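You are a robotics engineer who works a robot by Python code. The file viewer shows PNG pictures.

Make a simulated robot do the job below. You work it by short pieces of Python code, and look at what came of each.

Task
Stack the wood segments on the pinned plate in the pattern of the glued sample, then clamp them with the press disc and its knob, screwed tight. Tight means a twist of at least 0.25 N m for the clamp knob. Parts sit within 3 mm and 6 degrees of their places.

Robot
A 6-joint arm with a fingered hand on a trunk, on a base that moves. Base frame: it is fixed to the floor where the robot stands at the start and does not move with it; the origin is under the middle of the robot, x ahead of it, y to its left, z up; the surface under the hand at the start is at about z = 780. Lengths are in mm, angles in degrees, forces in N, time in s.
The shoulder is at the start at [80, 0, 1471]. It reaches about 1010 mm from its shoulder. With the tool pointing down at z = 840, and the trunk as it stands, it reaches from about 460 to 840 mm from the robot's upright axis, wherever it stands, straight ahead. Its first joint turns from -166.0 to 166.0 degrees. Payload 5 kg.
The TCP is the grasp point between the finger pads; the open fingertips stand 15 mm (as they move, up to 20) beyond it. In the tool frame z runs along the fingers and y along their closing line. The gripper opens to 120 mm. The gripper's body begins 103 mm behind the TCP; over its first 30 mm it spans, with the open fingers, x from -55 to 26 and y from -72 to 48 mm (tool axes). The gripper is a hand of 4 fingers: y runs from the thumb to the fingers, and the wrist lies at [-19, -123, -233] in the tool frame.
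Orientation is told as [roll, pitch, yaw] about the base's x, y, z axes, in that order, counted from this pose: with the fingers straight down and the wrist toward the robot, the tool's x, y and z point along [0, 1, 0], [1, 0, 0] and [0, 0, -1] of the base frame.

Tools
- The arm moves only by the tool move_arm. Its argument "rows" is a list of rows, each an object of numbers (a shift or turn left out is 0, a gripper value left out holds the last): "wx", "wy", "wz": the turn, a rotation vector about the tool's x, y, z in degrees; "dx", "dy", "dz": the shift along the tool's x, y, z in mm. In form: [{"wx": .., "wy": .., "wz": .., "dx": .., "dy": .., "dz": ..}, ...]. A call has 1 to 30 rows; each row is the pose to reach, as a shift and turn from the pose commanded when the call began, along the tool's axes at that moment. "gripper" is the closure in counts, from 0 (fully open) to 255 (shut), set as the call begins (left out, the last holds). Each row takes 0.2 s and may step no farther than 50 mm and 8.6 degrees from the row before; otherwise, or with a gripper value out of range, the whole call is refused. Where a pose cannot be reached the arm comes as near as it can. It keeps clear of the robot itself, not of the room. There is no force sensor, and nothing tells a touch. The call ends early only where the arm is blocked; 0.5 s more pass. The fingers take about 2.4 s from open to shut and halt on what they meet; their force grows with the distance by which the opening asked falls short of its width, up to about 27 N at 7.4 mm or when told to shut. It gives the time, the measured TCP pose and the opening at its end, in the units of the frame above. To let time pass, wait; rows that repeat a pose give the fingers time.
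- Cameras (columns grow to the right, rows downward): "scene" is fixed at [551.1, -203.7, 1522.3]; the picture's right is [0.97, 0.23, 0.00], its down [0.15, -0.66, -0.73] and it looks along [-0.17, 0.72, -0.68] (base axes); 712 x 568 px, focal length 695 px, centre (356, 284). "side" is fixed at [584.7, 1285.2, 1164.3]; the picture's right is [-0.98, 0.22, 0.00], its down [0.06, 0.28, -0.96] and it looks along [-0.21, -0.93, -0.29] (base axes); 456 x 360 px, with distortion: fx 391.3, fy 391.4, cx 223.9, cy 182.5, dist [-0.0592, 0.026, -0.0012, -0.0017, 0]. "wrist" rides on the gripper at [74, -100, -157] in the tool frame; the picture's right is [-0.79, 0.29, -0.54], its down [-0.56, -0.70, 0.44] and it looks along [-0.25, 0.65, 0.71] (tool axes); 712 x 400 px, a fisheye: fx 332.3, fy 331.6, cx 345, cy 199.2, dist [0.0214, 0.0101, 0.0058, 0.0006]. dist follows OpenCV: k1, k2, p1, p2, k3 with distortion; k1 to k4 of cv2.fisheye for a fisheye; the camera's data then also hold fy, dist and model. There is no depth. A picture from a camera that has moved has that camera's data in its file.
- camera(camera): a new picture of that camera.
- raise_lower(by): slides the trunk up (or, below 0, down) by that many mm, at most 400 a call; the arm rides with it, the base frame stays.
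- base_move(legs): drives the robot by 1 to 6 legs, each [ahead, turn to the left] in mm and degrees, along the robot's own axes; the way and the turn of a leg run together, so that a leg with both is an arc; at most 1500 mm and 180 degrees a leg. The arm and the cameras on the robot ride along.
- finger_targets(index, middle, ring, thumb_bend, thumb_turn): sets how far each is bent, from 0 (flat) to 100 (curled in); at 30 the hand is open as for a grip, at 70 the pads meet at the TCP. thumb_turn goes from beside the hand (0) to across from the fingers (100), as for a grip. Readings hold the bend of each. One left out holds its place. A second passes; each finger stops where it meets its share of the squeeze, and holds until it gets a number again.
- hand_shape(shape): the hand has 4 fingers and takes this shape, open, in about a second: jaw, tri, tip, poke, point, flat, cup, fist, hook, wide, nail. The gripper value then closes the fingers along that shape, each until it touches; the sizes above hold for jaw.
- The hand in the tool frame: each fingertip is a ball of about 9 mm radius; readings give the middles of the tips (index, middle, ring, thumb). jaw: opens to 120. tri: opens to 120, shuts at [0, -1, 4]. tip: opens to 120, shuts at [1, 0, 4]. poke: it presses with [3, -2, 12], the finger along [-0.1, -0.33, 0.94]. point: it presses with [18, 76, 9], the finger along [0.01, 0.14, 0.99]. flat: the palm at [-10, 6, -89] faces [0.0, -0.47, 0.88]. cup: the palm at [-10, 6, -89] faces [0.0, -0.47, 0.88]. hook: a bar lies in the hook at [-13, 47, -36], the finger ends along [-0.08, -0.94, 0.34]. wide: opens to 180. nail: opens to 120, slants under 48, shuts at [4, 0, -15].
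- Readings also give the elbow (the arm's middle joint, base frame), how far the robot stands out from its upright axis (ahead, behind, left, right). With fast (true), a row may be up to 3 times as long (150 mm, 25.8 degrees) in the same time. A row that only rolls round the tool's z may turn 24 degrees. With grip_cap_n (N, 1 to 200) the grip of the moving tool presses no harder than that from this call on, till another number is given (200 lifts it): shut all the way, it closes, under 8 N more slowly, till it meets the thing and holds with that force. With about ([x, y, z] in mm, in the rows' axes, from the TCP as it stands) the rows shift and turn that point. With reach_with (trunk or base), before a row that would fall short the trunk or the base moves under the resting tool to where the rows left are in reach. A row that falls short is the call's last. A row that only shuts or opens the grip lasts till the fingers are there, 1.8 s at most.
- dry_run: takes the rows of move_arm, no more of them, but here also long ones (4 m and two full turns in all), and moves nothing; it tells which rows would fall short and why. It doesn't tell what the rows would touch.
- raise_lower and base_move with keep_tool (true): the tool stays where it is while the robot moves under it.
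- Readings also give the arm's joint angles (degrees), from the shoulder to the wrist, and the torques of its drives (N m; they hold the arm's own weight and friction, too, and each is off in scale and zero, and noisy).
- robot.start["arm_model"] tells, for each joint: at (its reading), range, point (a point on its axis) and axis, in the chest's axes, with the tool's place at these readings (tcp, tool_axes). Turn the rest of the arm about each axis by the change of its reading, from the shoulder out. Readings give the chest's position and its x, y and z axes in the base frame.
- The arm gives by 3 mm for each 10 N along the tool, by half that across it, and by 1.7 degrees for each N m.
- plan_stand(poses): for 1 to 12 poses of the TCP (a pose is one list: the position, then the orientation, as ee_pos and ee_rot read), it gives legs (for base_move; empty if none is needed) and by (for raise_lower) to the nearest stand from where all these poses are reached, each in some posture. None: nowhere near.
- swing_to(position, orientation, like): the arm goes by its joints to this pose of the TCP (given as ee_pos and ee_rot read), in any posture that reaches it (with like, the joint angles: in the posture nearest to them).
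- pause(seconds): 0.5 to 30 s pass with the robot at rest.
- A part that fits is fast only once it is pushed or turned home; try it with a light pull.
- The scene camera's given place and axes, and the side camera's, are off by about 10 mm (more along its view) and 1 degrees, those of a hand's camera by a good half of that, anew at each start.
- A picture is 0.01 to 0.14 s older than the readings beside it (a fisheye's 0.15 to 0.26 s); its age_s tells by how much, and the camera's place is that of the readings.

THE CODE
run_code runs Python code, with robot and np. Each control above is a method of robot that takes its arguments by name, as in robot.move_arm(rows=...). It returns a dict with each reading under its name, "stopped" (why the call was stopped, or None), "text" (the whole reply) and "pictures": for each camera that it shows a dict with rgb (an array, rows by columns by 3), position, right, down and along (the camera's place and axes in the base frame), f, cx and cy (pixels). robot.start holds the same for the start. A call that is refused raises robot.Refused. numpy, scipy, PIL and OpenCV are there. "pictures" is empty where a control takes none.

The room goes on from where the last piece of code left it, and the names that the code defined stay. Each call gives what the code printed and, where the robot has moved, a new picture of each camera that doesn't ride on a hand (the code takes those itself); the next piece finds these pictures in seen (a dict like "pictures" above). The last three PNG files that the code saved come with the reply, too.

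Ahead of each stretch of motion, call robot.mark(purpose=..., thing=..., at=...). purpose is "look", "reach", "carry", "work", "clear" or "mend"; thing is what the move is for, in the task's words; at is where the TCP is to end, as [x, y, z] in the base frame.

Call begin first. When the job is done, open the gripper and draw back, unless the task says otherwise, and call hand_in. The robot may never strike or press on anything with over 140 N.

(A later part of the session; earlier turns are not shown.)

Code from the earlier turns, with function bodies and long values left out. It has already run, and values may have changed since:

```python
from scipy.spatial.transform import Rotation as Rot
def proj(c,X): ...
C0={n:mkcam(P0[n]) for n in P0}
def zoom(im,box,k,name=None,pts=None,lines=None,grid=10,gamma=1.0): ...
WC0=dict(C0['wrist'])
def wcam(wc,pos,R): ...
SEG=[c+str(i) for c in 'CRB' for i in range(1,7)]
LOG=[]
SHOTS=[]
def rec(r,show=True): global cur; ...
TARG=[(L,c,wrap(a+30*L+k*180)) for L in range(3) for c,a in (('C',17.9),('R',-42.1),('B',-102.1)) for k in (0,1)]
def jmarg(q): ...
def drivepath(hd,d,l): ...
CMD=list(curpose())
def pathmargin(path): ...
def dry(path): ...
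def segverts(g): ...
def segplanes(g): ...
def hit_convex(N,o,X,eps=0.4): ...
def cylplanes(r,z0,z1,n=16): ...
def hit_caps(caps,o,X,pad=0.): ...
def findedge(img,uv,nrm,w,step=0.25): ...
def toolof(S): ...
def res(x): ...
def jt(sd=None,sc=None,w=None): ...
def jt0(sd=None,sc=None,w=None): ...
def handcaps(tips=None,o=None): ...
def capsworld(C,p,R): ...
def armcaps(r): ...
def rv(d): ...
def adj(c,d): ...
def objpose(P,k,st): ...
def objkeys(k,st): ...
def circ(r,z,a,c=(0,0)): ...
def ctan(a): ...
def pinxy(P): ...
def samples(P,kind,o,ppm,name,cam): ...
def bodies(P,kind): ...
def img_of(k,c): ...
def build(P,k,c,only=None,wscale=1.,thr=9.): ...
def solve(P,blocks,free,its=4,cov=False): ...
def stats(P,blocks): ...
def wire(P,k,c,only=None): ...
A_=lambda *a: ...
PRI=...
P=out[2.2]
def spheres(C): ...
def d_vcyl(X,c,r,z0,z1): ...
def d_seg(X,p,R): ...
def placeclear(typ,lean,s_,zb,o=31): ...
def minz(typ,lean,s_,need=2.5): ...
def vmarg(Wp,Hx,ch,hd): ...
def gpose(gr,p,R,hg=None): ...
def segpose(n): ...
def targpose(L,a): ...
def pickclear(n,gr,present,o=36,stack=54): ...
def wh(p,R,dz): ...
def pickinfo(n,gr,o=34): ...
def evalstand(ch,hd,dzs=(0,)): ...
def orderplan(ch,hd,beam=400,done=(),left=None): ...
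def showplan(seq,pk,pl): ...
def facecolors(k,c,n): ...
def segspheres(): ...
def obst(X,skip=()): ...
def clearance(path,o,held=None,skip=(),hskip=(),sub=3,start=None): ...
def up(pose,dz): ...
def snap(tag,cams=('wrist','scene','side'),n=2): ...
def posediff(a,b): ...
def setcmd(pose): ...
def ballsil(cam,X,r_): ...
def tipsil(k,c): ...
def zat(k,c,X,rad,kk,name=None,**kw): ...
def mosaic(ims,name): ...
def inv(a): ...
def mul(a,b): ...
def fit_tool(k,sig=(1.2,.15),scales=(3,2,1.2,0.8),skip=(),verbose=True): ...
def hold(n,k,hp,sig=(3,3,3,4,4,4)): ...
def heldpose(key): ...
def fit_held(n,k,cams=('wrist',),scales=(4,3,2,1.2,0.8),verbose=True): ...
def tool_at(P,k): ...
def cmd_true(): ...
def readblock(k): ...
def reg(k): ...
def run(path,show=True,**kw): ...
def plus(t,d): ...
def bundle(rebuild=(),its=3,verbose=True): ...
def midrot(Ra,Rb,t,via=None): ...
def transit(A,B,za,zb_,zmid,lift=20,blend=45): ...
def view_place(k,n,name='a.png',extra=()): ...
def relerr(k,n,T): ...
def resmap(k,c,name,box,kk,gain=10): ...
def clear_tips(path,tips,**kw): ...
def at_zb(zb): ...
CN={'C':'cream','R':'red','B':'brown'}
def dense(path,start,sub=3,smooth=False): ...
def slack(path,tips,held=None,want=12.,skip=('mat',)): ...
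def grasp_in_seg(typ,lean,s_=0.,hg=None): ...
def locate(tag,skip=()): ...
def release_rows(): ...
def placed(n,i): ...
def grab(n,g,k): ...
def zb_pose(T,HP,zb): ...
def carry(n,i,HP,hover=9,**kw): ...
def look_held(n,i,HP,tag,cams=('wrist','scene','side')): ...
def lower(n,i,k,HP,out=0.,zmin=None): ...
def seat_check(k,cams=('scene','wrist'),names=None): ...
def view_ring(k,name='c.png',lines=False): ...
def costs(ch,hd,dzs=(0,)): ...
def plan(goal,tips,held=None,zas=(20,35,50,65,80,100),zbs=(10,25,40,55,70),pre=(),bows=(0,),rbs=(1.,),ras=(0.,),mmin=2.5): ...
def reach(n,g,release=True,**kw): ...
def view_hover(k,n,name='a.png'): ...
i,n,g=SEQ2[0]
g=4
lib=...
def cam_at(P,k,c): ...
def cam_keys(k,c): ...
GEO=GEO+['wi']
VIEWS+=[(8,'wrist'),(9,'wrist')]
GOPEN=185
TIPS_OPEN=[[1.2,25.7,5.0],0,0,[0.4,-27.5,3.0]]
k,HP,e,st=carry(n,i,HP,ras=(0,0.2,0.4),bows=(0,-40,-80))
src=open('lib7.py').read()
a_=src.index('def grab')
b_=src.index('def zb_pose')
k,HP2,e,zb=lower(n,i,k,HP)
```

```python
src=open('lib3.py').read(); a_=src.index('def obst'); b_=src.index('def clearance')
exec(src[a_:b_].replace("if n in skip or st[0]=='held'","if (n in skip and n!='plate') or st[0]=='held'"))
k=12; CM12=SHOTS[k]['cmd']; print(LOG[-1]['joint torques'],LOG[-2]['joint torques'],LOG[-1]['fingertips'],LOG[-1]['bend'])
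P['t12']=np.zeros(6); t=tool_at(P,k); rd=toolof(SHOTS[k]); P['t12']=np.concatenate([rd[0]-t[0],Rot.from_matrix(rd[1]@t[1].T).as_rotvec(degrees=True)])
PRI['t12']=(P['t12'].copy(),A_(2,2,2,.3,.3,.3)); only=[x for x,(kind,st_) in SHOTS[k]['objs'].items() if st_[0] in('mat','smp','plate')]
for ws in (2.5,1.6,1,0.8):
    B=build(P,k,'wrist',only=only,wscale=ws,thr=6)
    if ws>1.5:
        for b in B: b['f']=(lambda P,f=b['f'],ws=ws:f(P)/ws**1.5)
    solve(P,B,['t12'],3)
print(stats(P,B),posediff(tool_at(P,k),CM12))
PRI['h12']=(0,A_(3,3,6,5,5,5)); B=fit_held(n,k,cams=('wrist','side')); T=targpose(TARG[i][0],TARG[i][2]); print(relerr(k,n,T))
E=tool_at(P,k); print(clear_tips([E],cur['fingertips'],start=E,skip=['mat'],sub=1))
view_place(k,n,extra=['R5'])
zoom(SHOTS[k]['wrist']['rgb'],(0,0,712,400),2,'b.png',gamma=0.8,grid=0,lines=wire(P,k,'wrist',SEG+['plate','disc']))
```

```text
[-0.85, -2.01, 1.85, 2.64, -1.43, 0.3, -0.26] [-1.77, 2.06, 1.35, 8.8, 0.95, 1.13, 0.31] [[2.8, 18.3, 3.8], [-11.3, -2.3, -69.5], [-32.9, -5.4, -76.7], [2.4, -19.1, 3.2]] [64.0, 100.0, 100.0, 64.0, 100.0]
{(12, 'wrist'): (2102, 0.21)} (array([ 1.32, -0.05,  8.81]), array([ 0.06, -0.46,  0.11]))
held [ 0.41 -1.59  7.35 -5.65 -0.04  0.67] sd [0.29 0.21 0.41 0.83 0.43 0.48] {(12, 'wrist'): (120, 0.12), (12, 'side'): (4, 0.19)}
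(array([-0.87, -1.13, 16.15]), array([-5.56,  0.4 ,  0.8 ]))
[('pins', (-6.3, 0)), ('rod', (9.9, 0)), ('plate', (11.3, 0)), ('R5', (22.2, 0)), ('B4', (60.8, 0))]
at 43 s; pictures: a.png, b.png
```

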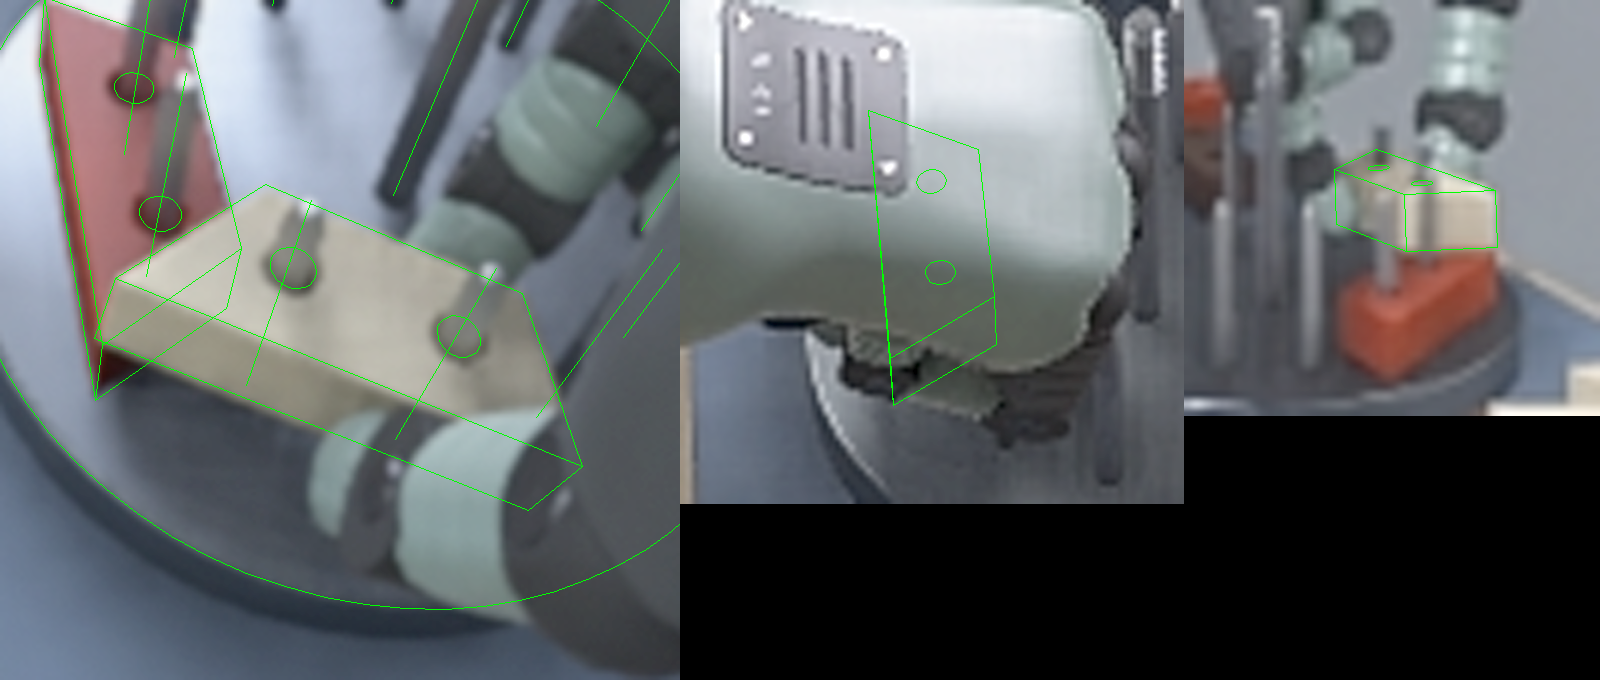

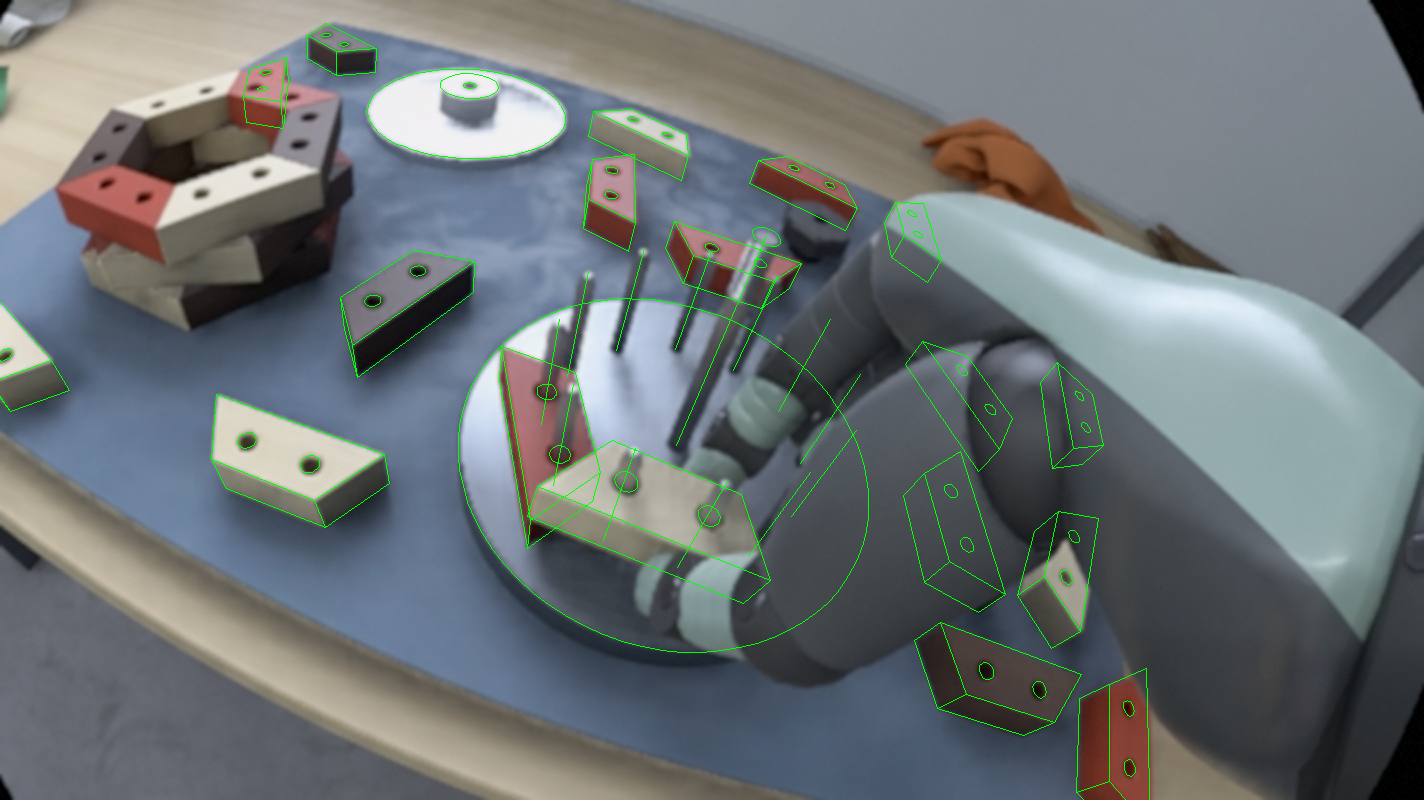

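```python
HP=heldpose('h12'); setcmd(CM12); E=tool_at(P,12)
def biased(T,dx,dy): return (T[0]+dx*T[1][:,0]+dy*T[1][:,1],T[1])
for zb in (22,24,26):
    F=zb_pose(biased(T,0.7,1.2),HP,zb); sh=-2.5*F[1][:,1]; sh[2]=0; F2=(F[0]+sh,F[1])
    print(zb,clear_tips([F],cur['fingertips'],start=F,skip=['mat'],sub=1)[:2],clear_tips([F2],TIPS_OPEN,start=F2,skip=['mat'],sub=1)[:2])
F=zb_pose(biased(T,0.7,1.2),HP,25)
path=[((CM12[0]+E[0])/2+[0,0,1],CM12[1]),(E[0]+[-0.6,0,3],CM12[1]),((E[0]+F[0])/2+[0,0,3],midrot(CM12[1],F[1],0.5)),F]
robot.mark(purpose='mend',thing='cream wood segment',at=F[0].round(0).tolist())
run(path)
k,HP,e,st=look_held(n,i,HP,'mend '+n,cams=('wrist','side')); view_place(k,n,extra=['R5'])
```

```text
22 [('pins', (2.0, 0)), ('rod', (10.4, 0))] [('pins', (2.1, 0)), ('rod', (10.1, 0))]
24 [('pins', (3.6, 0)), ('rod', (10.4, 0))] [('pins', (3.7, 0)), ('rod', (10.1, 0))]
26 [('pins', (4.8, 0)), ('rod', (10.4, 0))] [('pins', (5.5, 0)), ('rod', (10.1, 0))]
t 44.1 at [367.8 379.8 843.7] read err [ 0.76  1.75 -0.25] [0.22 0.05 0.3 ] open 20.0 tips [1.5, 18.6, 5.0] [1.0, -19.3, 3.1] rows 4
  mend C1 k 13 tool-cmd [ 0.83  1.62 -1.21] [1.46 0.2  0.35] sd [0.07 0.04 0.11] fit (1979, 0.25)
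held [ 0.09  0.37 -0.3   1.05 -0.29  0.37] sd [0.22 0.17 0.28 0.61 0.39 0.39] {(13, 'wrist'): (138, 0.11), (13, 'side'): (10, 0.31)}
  segment vs its place [-0.45  0.02 23.83] [-0.4  -0.04  0.73]
at 44 s; pictures: scene, side, a.png
```

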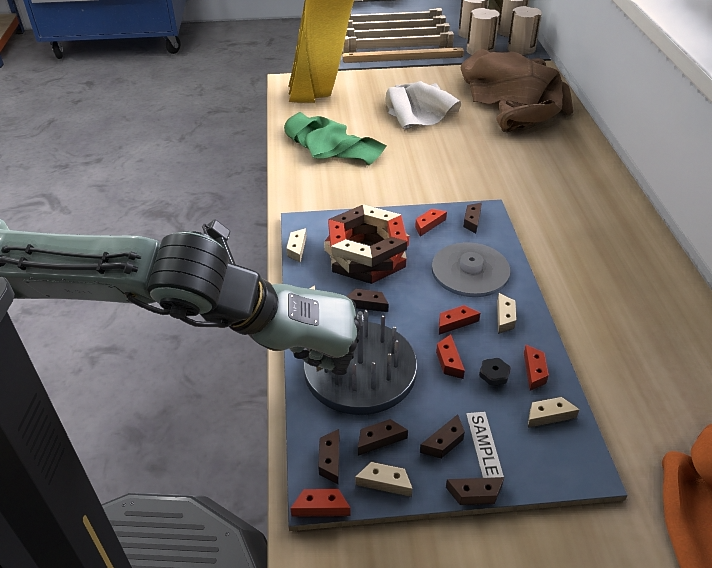

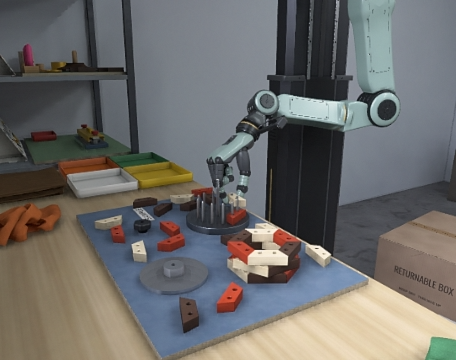

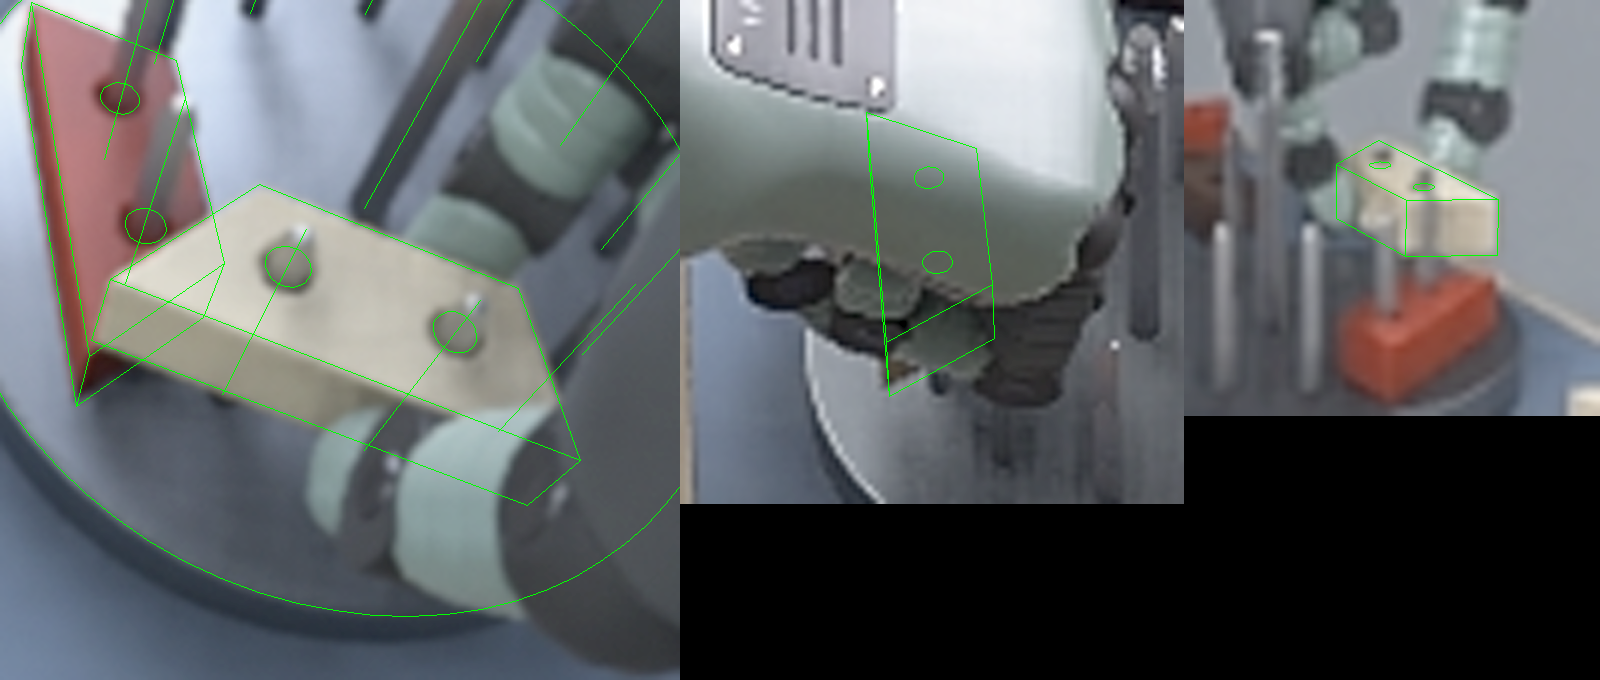

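```python
a1=robot.camera(camera='wrist'); p1=a1['pictures']['wrist']; print(a1['text'],a1['taken'],p1['age_s'],SHOTS[13]['wrist']['age_s'],np.abs(p1['rgb']-SHOTS[13]['wrist']['f32']).mean(),p1['position'],SHOTS[13]['wrist']['position'])
k,HP,e,st=look_held(n,i,HP,'mend2 '+n,cams=('wrist','side'))
zoom(SHOTS[k]['wrist']['rgb'],(0,0,712,400),2,'b.png',gamma=0.8,grid=0,lines=wire(P,k,'wrist',SEG+['plate','disc']))
print([ (S['tag'],S['r']['time_s'],S['wrist']['age_s']) for S in SHOTS])
```

```text
taken  0.182 0.182 4.785842 [ 257.3  385.6 1009.7] [ 257.3  385.6 1009.7]
  mend2 C1 k 14 tool-cmd [ 0.8   1.62 -1.13] [1.44 0.21 0.35] sd [0.07 0.04 0.12] fit (1947, 0.26)
held [-0.04  0.04 -0.06  0.13 -0.01 -0.07] sd [0.22 0.17 0.28 0.62 0.39 0.4 ] {(14, 'wrist'): (137, 0.11), (14, 'side'): (10, 0.28)}
  segment vs its place [-0.46  0.06 23.84] [-0.25 -0.06  0.65]
[('start', 0.0, 0.188), ('tip open', 0.9, 0.189), ('turn22', 2.8, 0.183), ('over plate', 6.3, 0.193), ('stand', 18.8, 0.19), ('hover R5', 21.7, 0.173), ('grip R5', 24.4, 0.178), ('hover place R5', 27.7, 0.201), ('down R5', 29.7, 0.188), ('hover C1', 34.3, 0.197), ('grip C1', 36.9, 0.185), ('over pins C1', 40.7, 0.172), ('down C1', 43.0, 0.177), ('mend C1', 44.1, 0.182), ('mend2 C1', 44.1, 0.182)]
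at 44 s; pictures: b.png
```

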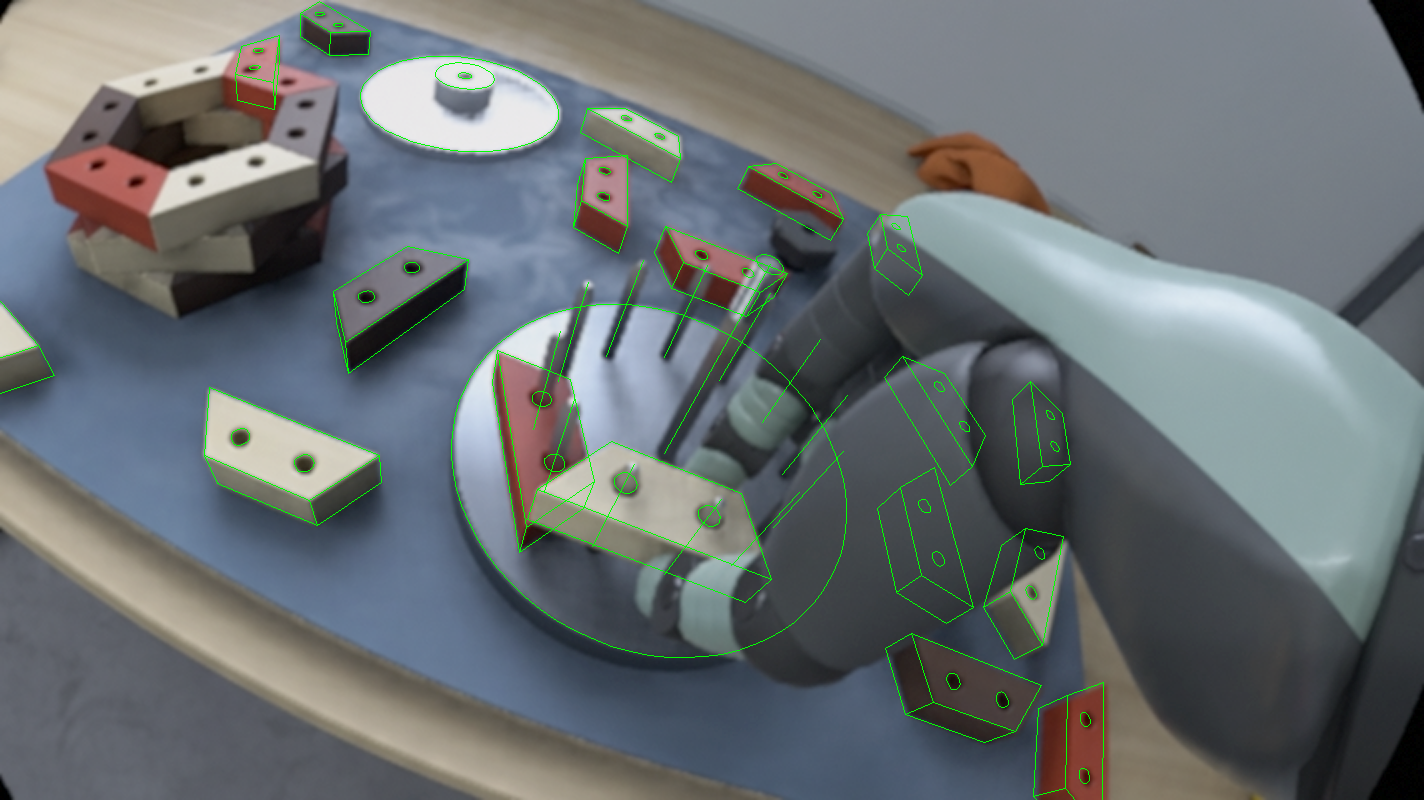

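```python
rec(robot.pause(seconds=0.5))
k,HP,e,st=look_held(n,i,HP,'mend3 '+n,cams=('wrist','side'))
for k_ in range(4,len(SHOTS)): print(k_,SHOTS[k_]['tag'],P['t%d'%k_])
view_place(k,n,extra=['R5'])
```

```text
t 44.6 pos [368.6, 381.4, 843.3] rot [14.0, -2.2, 14.6] open 20.0 bend [63.0, 100.0, 100.0, 64.0, 100.0] stopped None
  mend3 C1 k 15 tool-cmd [ 0.52  1.02 -0.55] [0.31 0.05 0.34] sd [0.06 0.04 0.07] fit (2082, 0.22)
held [-0.49 -0.51  0.13 -1.09 -0.09 -1.18] sd [0.22 0.17 0.28 0.61 0.38 0.4 ] {(15, 'wrist'): (141, 0.1), (15, 'side'): (11, 0.27)}
  segment vs its place [-0.48  0.21 24.29] [-0.21 -0.34 -0.53]
4 stand [-0.13  0.21  0.32 -0.07  0.04 -0.02]
5 hover R5 [ 0.3  -0.2  -0.42  0.02 -0.04  0.01]
6 grip R5 [-0.02 -0.01 -0.28  0.14 -0.13  0.12]
7 hover place R5 [-1.03 -0.45  1.62 -0.07 -0.01  0.09]
8 down R5 [-0.64  0.46  3.24 -0.2   0.02 -0.03]
9 hover C1 [ 0.34 -0.07  0.92  0.02 -0.09 -0.2 ]
10 grip C1 [-0.16  1.79  0.83  0.21 -0.12  0.07]
11 over pins C1 [-2.04  0.23  1.14 -0.09  0.18 -0.34]
12 down C1 [-0.9   0.08  9.95 -0.03 -0.28 -0.23]
13 mend C1 [-1.35  1.78 -0.07  1.37  0.39  0.02]
14 mend2 C1 [-1.38  1.77  0.02  1.35  0.39  0.01]
15 mend3 C1 [-1.66  1.18  0.59  0.22  0.23  0.01]
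at 45 s; pictures: scene, side, a.png
```

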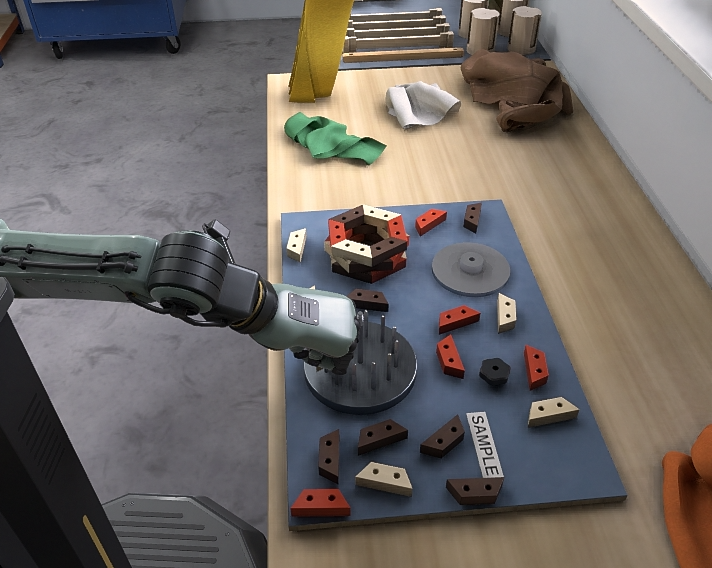

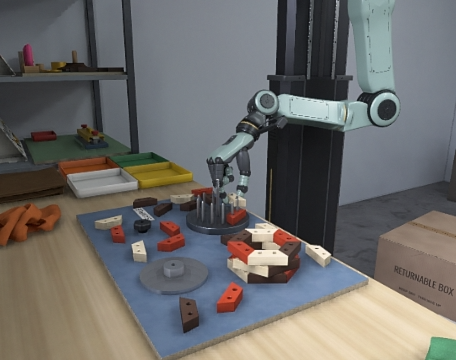

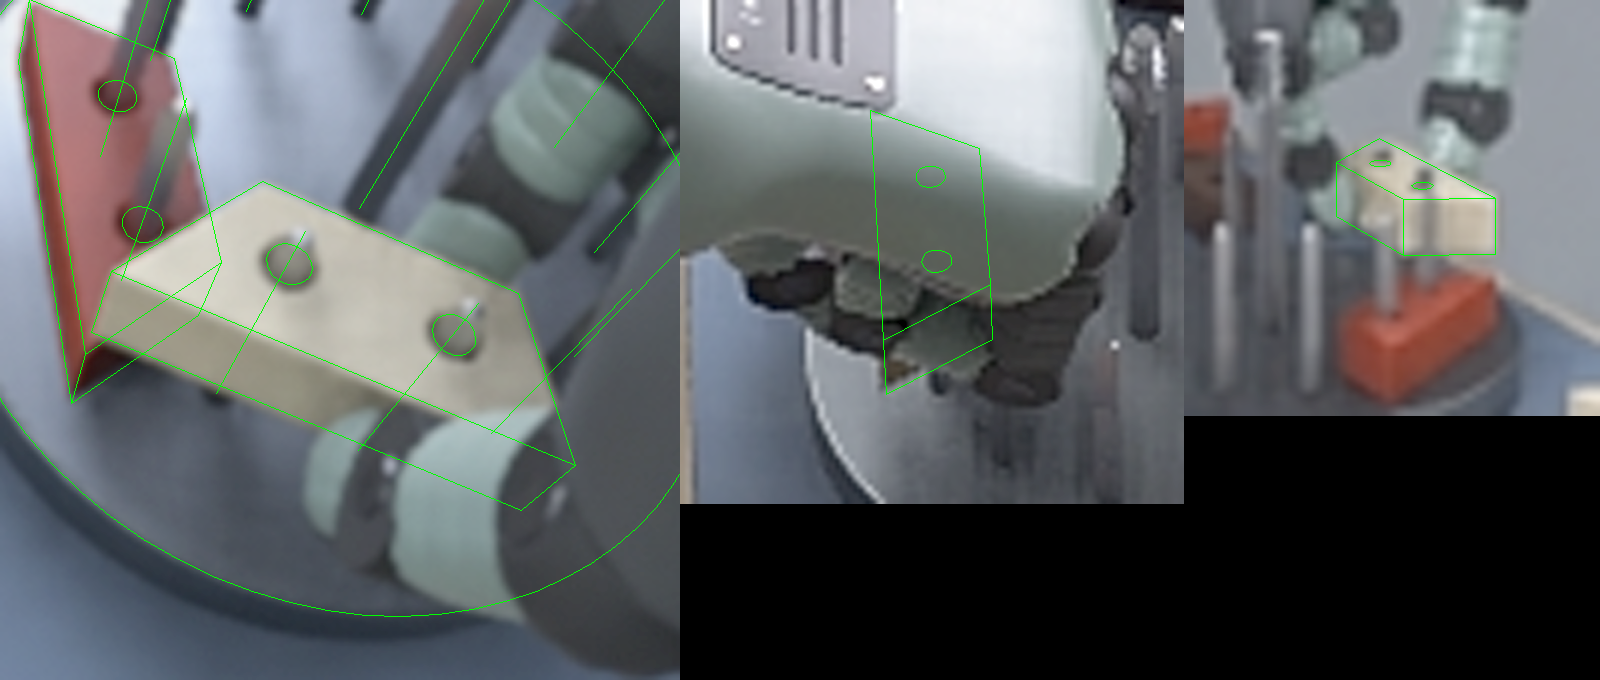

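```python
def pinsil(k,c='wrist'):
    cam=cam_at(P,k,c); p,R=objpose(P,k,('plate',)); o=R.T@(cam['p']-p); L=[]; g=P['plg']
    for j,xy in enumerate(list(pinxy(P))+[np.zeros(2)]):
        v=o[:2]-xy; u=A_(-v[1],v[0])/np.linalg.norm(v); r_,H=(g[2],g[3]-g[2]) if j<12 else (g[4],g[5])
        for sg in (-1,1): L.append(proj(cam,np.array([[*(xy+sg*r_*u),z] for z in np.linspace(0,H,5)])@R.T+p))
    return L
VIEWS+=[(10,'wrist'),(11,'wrist'),(15,'wrist')]
for k_ in (5,7,8,9,11): PRI['t%d'%k_]=(0,A_(2,2,3,.4,.4,.4))
PRI['t10']=(0,A_(.7,.7,.7,.15,.15,.15)); PRI['t15']=(0,A_(1.5,1.5,1.5,.2,.2,.2))
bundle(rebuild=list(VIEWS)); print(P['wi'],P['t10'],P['t6'])
fit_held(n,15,scales=(1.2,.8)); T=targpose(TARG[i][0],TARG[i][2]); print(relerr(15,n,T))
zoom(SHOTS[15]['wrist']['rgb'],(235,120,405,290),7,'a.png',gamma=0.8,lines=pinsil(15),grid=0)
zoom(SHOTS[15]['wrist']['rgb'],(295,225,375,275),14,'b.png',gamma=1,grid=0)
resmap(15,'wrist','c.png',(0,0,440,400),3,gain=8)
```

```text
{(0, 'scene'): (2274, 0.14), (0, 'side'): (1165, 0.18), (1, 'wrist'): (1162, 0.14), (2, 'wrist'): (321, 0.29), (3, 'wrist'): (1867, 0.17), (4, 'wrist'): (1926, 0.17), (5, 'wrist'): (424, 0.11), (6, 'wrist'): (394, 0.12), (7, 'wrist'): (1448, 0.19), (8, 'wrist'): (1539, 0.2), (9, 'wrist'): (2306, 0.2), (10, 'wrist'): (2096, 0.2), (11, 'wrist'): (1969, 0.17), (15, 'wrist'): (2053, 0.19)}
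  wc [-1.62  2.24  5.43  0.06 -0.03 -0.07] [0.39 0.4  0.76 0.06 0.08 0.05]
  zm [793.65] [0.66]
  T0 [-0.05  0.1  -0.39  0.09 -0.05 -0.03] [0.42 0.41 0.41 0.06 0.06 0.06]
  pl [410.48 408.24  17.62] [0.39 0.38 0.08]
  g [12.68 11.33 34.45 20.58 17.98] [0.03 0.03 0.04 0.04 0.02]
  Rp [48.98] [0.05]
  plg [77.53 15.46  2.85 52.    3.88 95.  ] [0.08 0.12 0.03 0.01 0.06 0.01]
  t7 [-0.69 -0.99  1.45 -0.16 -0.01  0.11] [0.34 0.35 0.36 0.07 0.07 0.06]
  t8 [-0.26 -0.11  3.08 -0.31  0.01 -0.01] [0.33 0.34 0.34 0.07 0.07 0.06]
  t9 [ 0.5  -1.    0.24 -0.1  -0.09 -0.21] [0.51 0.5  0.47 0.07 0.07 0.06]
  t10 [ 0.02  0.71  0.19  0.07 -0.12  0.08] [0.51 0.49 0.47 0.07 0.07 0.06]
  t11 [-1.73 -0.1   1.11 -0.2   0.16 -0.33] [0.39 0.42 0.36 0.06 0.07 0.06]
  t15 [-1.26  0.85  0.51  0.13  0.21  0.03] [0.38 0.4  0.35 0.06 0.07 0.06]
[-1.2  -0.87 -0.28  0.03  0.66] [ 0.02  0.71  0.19  0.07 -0.12  0.08] [ 0.18 -0.38 -0.34  0.06 -0.12  0.13]
held [-0.31 -0.36 -0.09 -0.93 -0.04 -1.17] sd [0.28 0.2  0.36 0.74 0.39 0.45] {(15, 'wrist'): (139, 0.11)}
(array([-0.52,  0.25, 24.27]), array([-0.06, -0.28, -0.58]))
at 45 s; pictures: a.png, b.png, c.png
```

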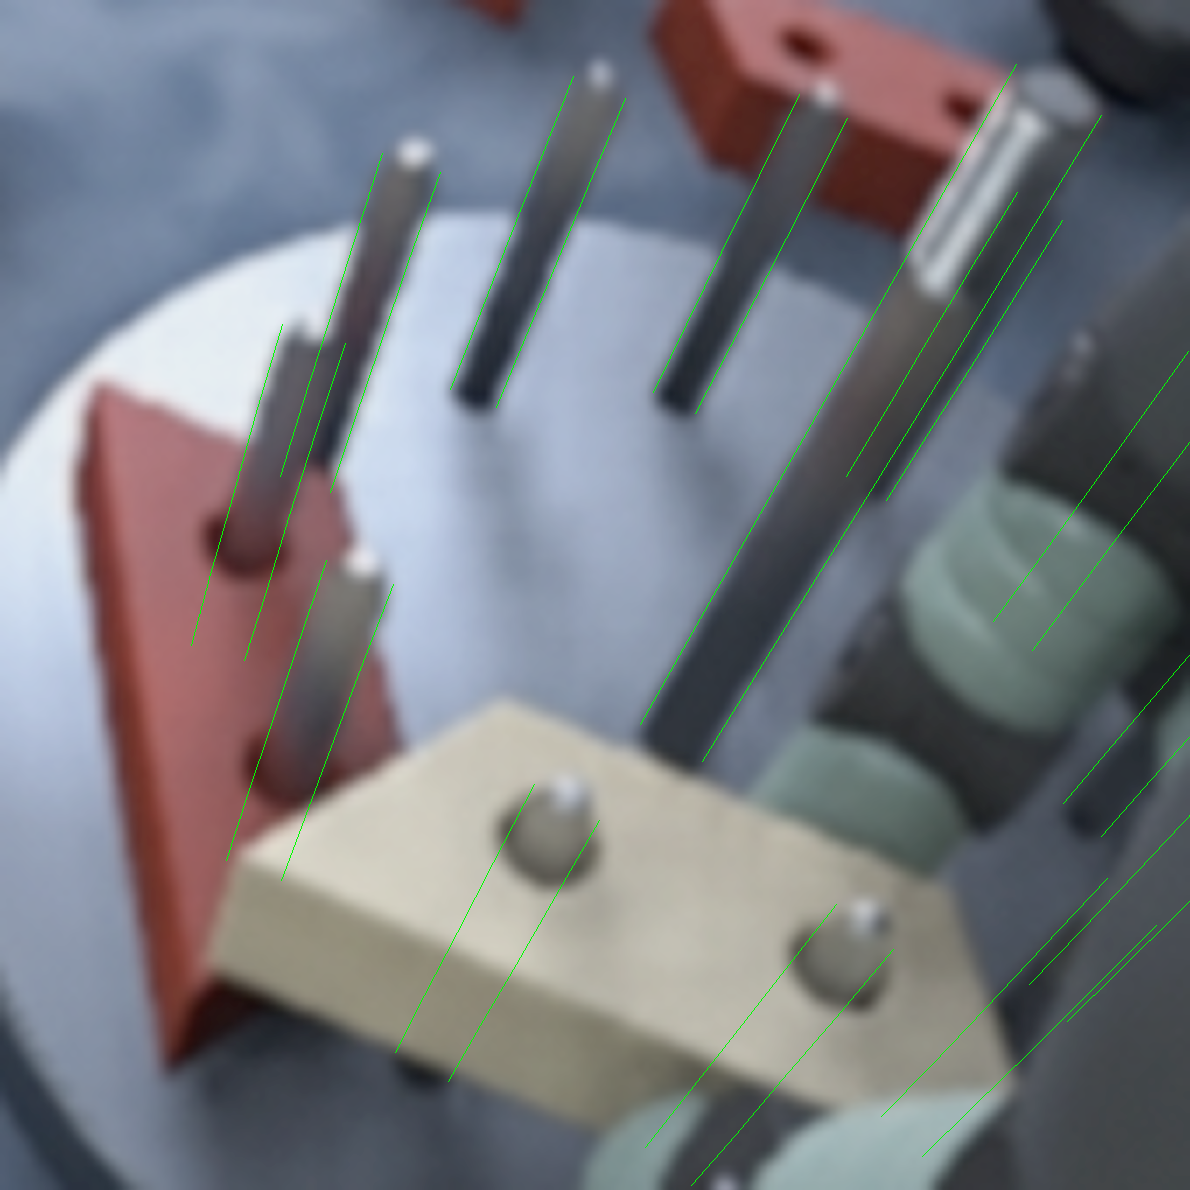

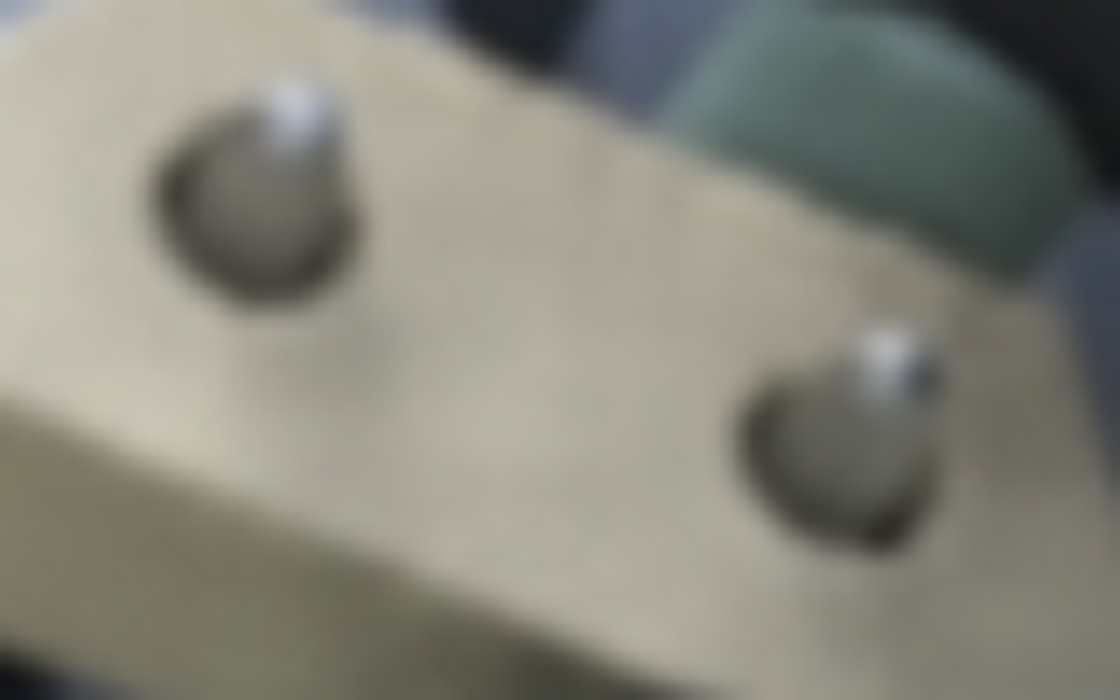

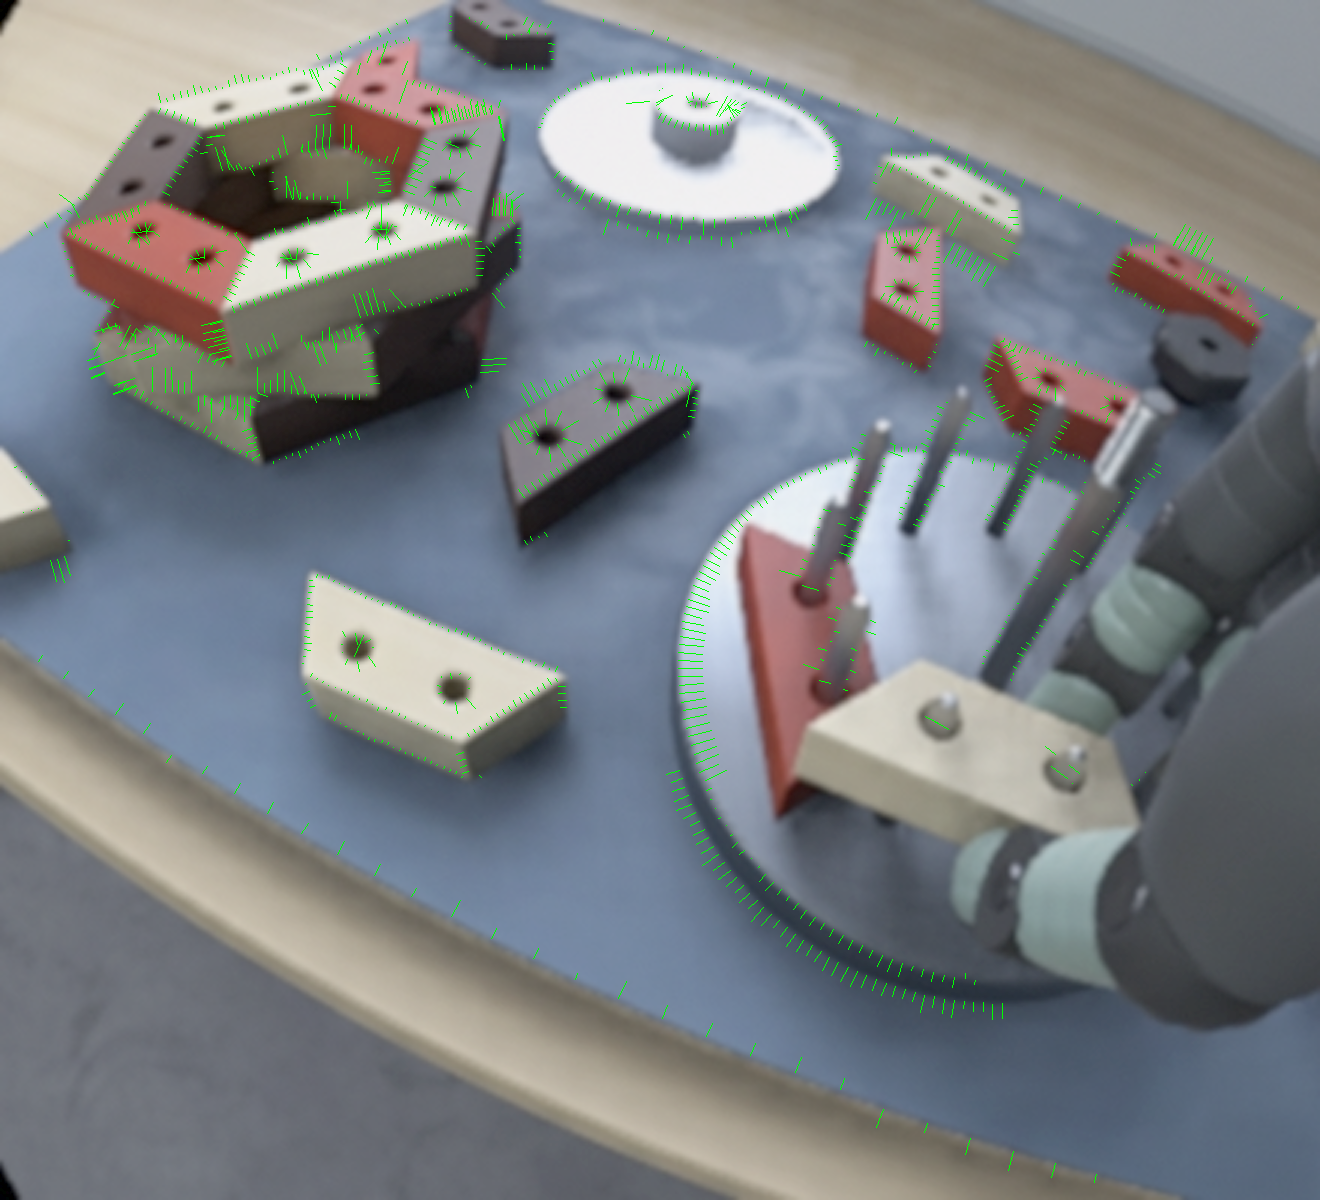

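```python
lib=r'''
def let_go(n,i):
    robot.mark(purpose='clear',thing=CN[n[0]]+' wood segment',at=CMD[0].round(0).tolist())
    sh=-1.5*CMD[1][:,1]; sh[2]=0
    run([(CMD[0].copy(),CMD[1]),(CMD[0]+sh,CMD[1]),(CMD[0]+sh+[0,0,2],CMD[1])],gripper=GOPEN)
    placed(n,i); k,st,d=locate('released '+n); key='p'+n; res=[]
    for z0 in (0,4,9,14,18):
        P[key]=A_(0,0,z0,0,0,0); PRI[key]=(P[key].copy(),A_(.7,.7,3,3,2,1.5))
        for ws in (2,1):
            B=build(P,k,'wrist',only=[n],wscale=ws,thr=5)
            if B: solve(P,B,[key],3)
        r_=np.concatenate([b['f'](P)*b['SG'] for b in B]) if B else np.zeros(0); res.append((int((np.abs(r_)<0.35).sum()),len(r_),P[key].copy()))
    res.sort(key=lambda x:-x[0]); P[key]=res[0][2]; PRI[key]=(0,A_(.7,.7,3,2,2,1.5)); print('  seated?',res[0],'next',[(x[0],round(x[2][2],1)) for x in res[1:]])
    return k,P[key][2]
'''
exec(lib); open('lib10.py','w').write(lib)
dv=1.2*T[1][:,0]+1.2*T[1][:,1]
robot.mark(purpose='mend',thing='cream wood segment',at=(CMD[0]+dv).round(0).tolist())
run([(CMD[0]+dv+[0,0,-1],CMD[1]),(CMD[0]+dv+[0,0,-2.5],CMD[1])])
k,z=let_go(n,i); view_place(k,n,extra=['R5']); view_ring(k)
```

```text
t 45.3 at [367.1 378.3 841.2] read err [ 1.54  1.76 -1.45] [ 0.07 -0.19  0.29] open 20.8 tips [2.7, 18.6, 5.0] [2.4, -19.1, 3.0] rows 2
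t 47.1 at [365.6 378.  843.2] read err [ 1.39  0.53 -0.45] [-0.05 -0.12  0.29] open 32.9 tips [1.7, 26.4, 5.7] [0.9, -27.5, 4.8] rows 3
  released C1 k 16 tool-cmd [ 1.04  0.38 -0.81] [-0.08 -0.11  0.32] sd [0.06 0.04 0.06] fit (2075, 0.2)
  seated? (93, 109, array([-1.05, -0.13, -0.42, -0.52, -0.32,  0.49])) next [(93, np.float64(-0.3)), (35, np.float64(19.5)), (23, np.float64(7.1)), (11, np.float64(14.9))]
at 47 s; pictures: scene, side, a.png, c.png
```

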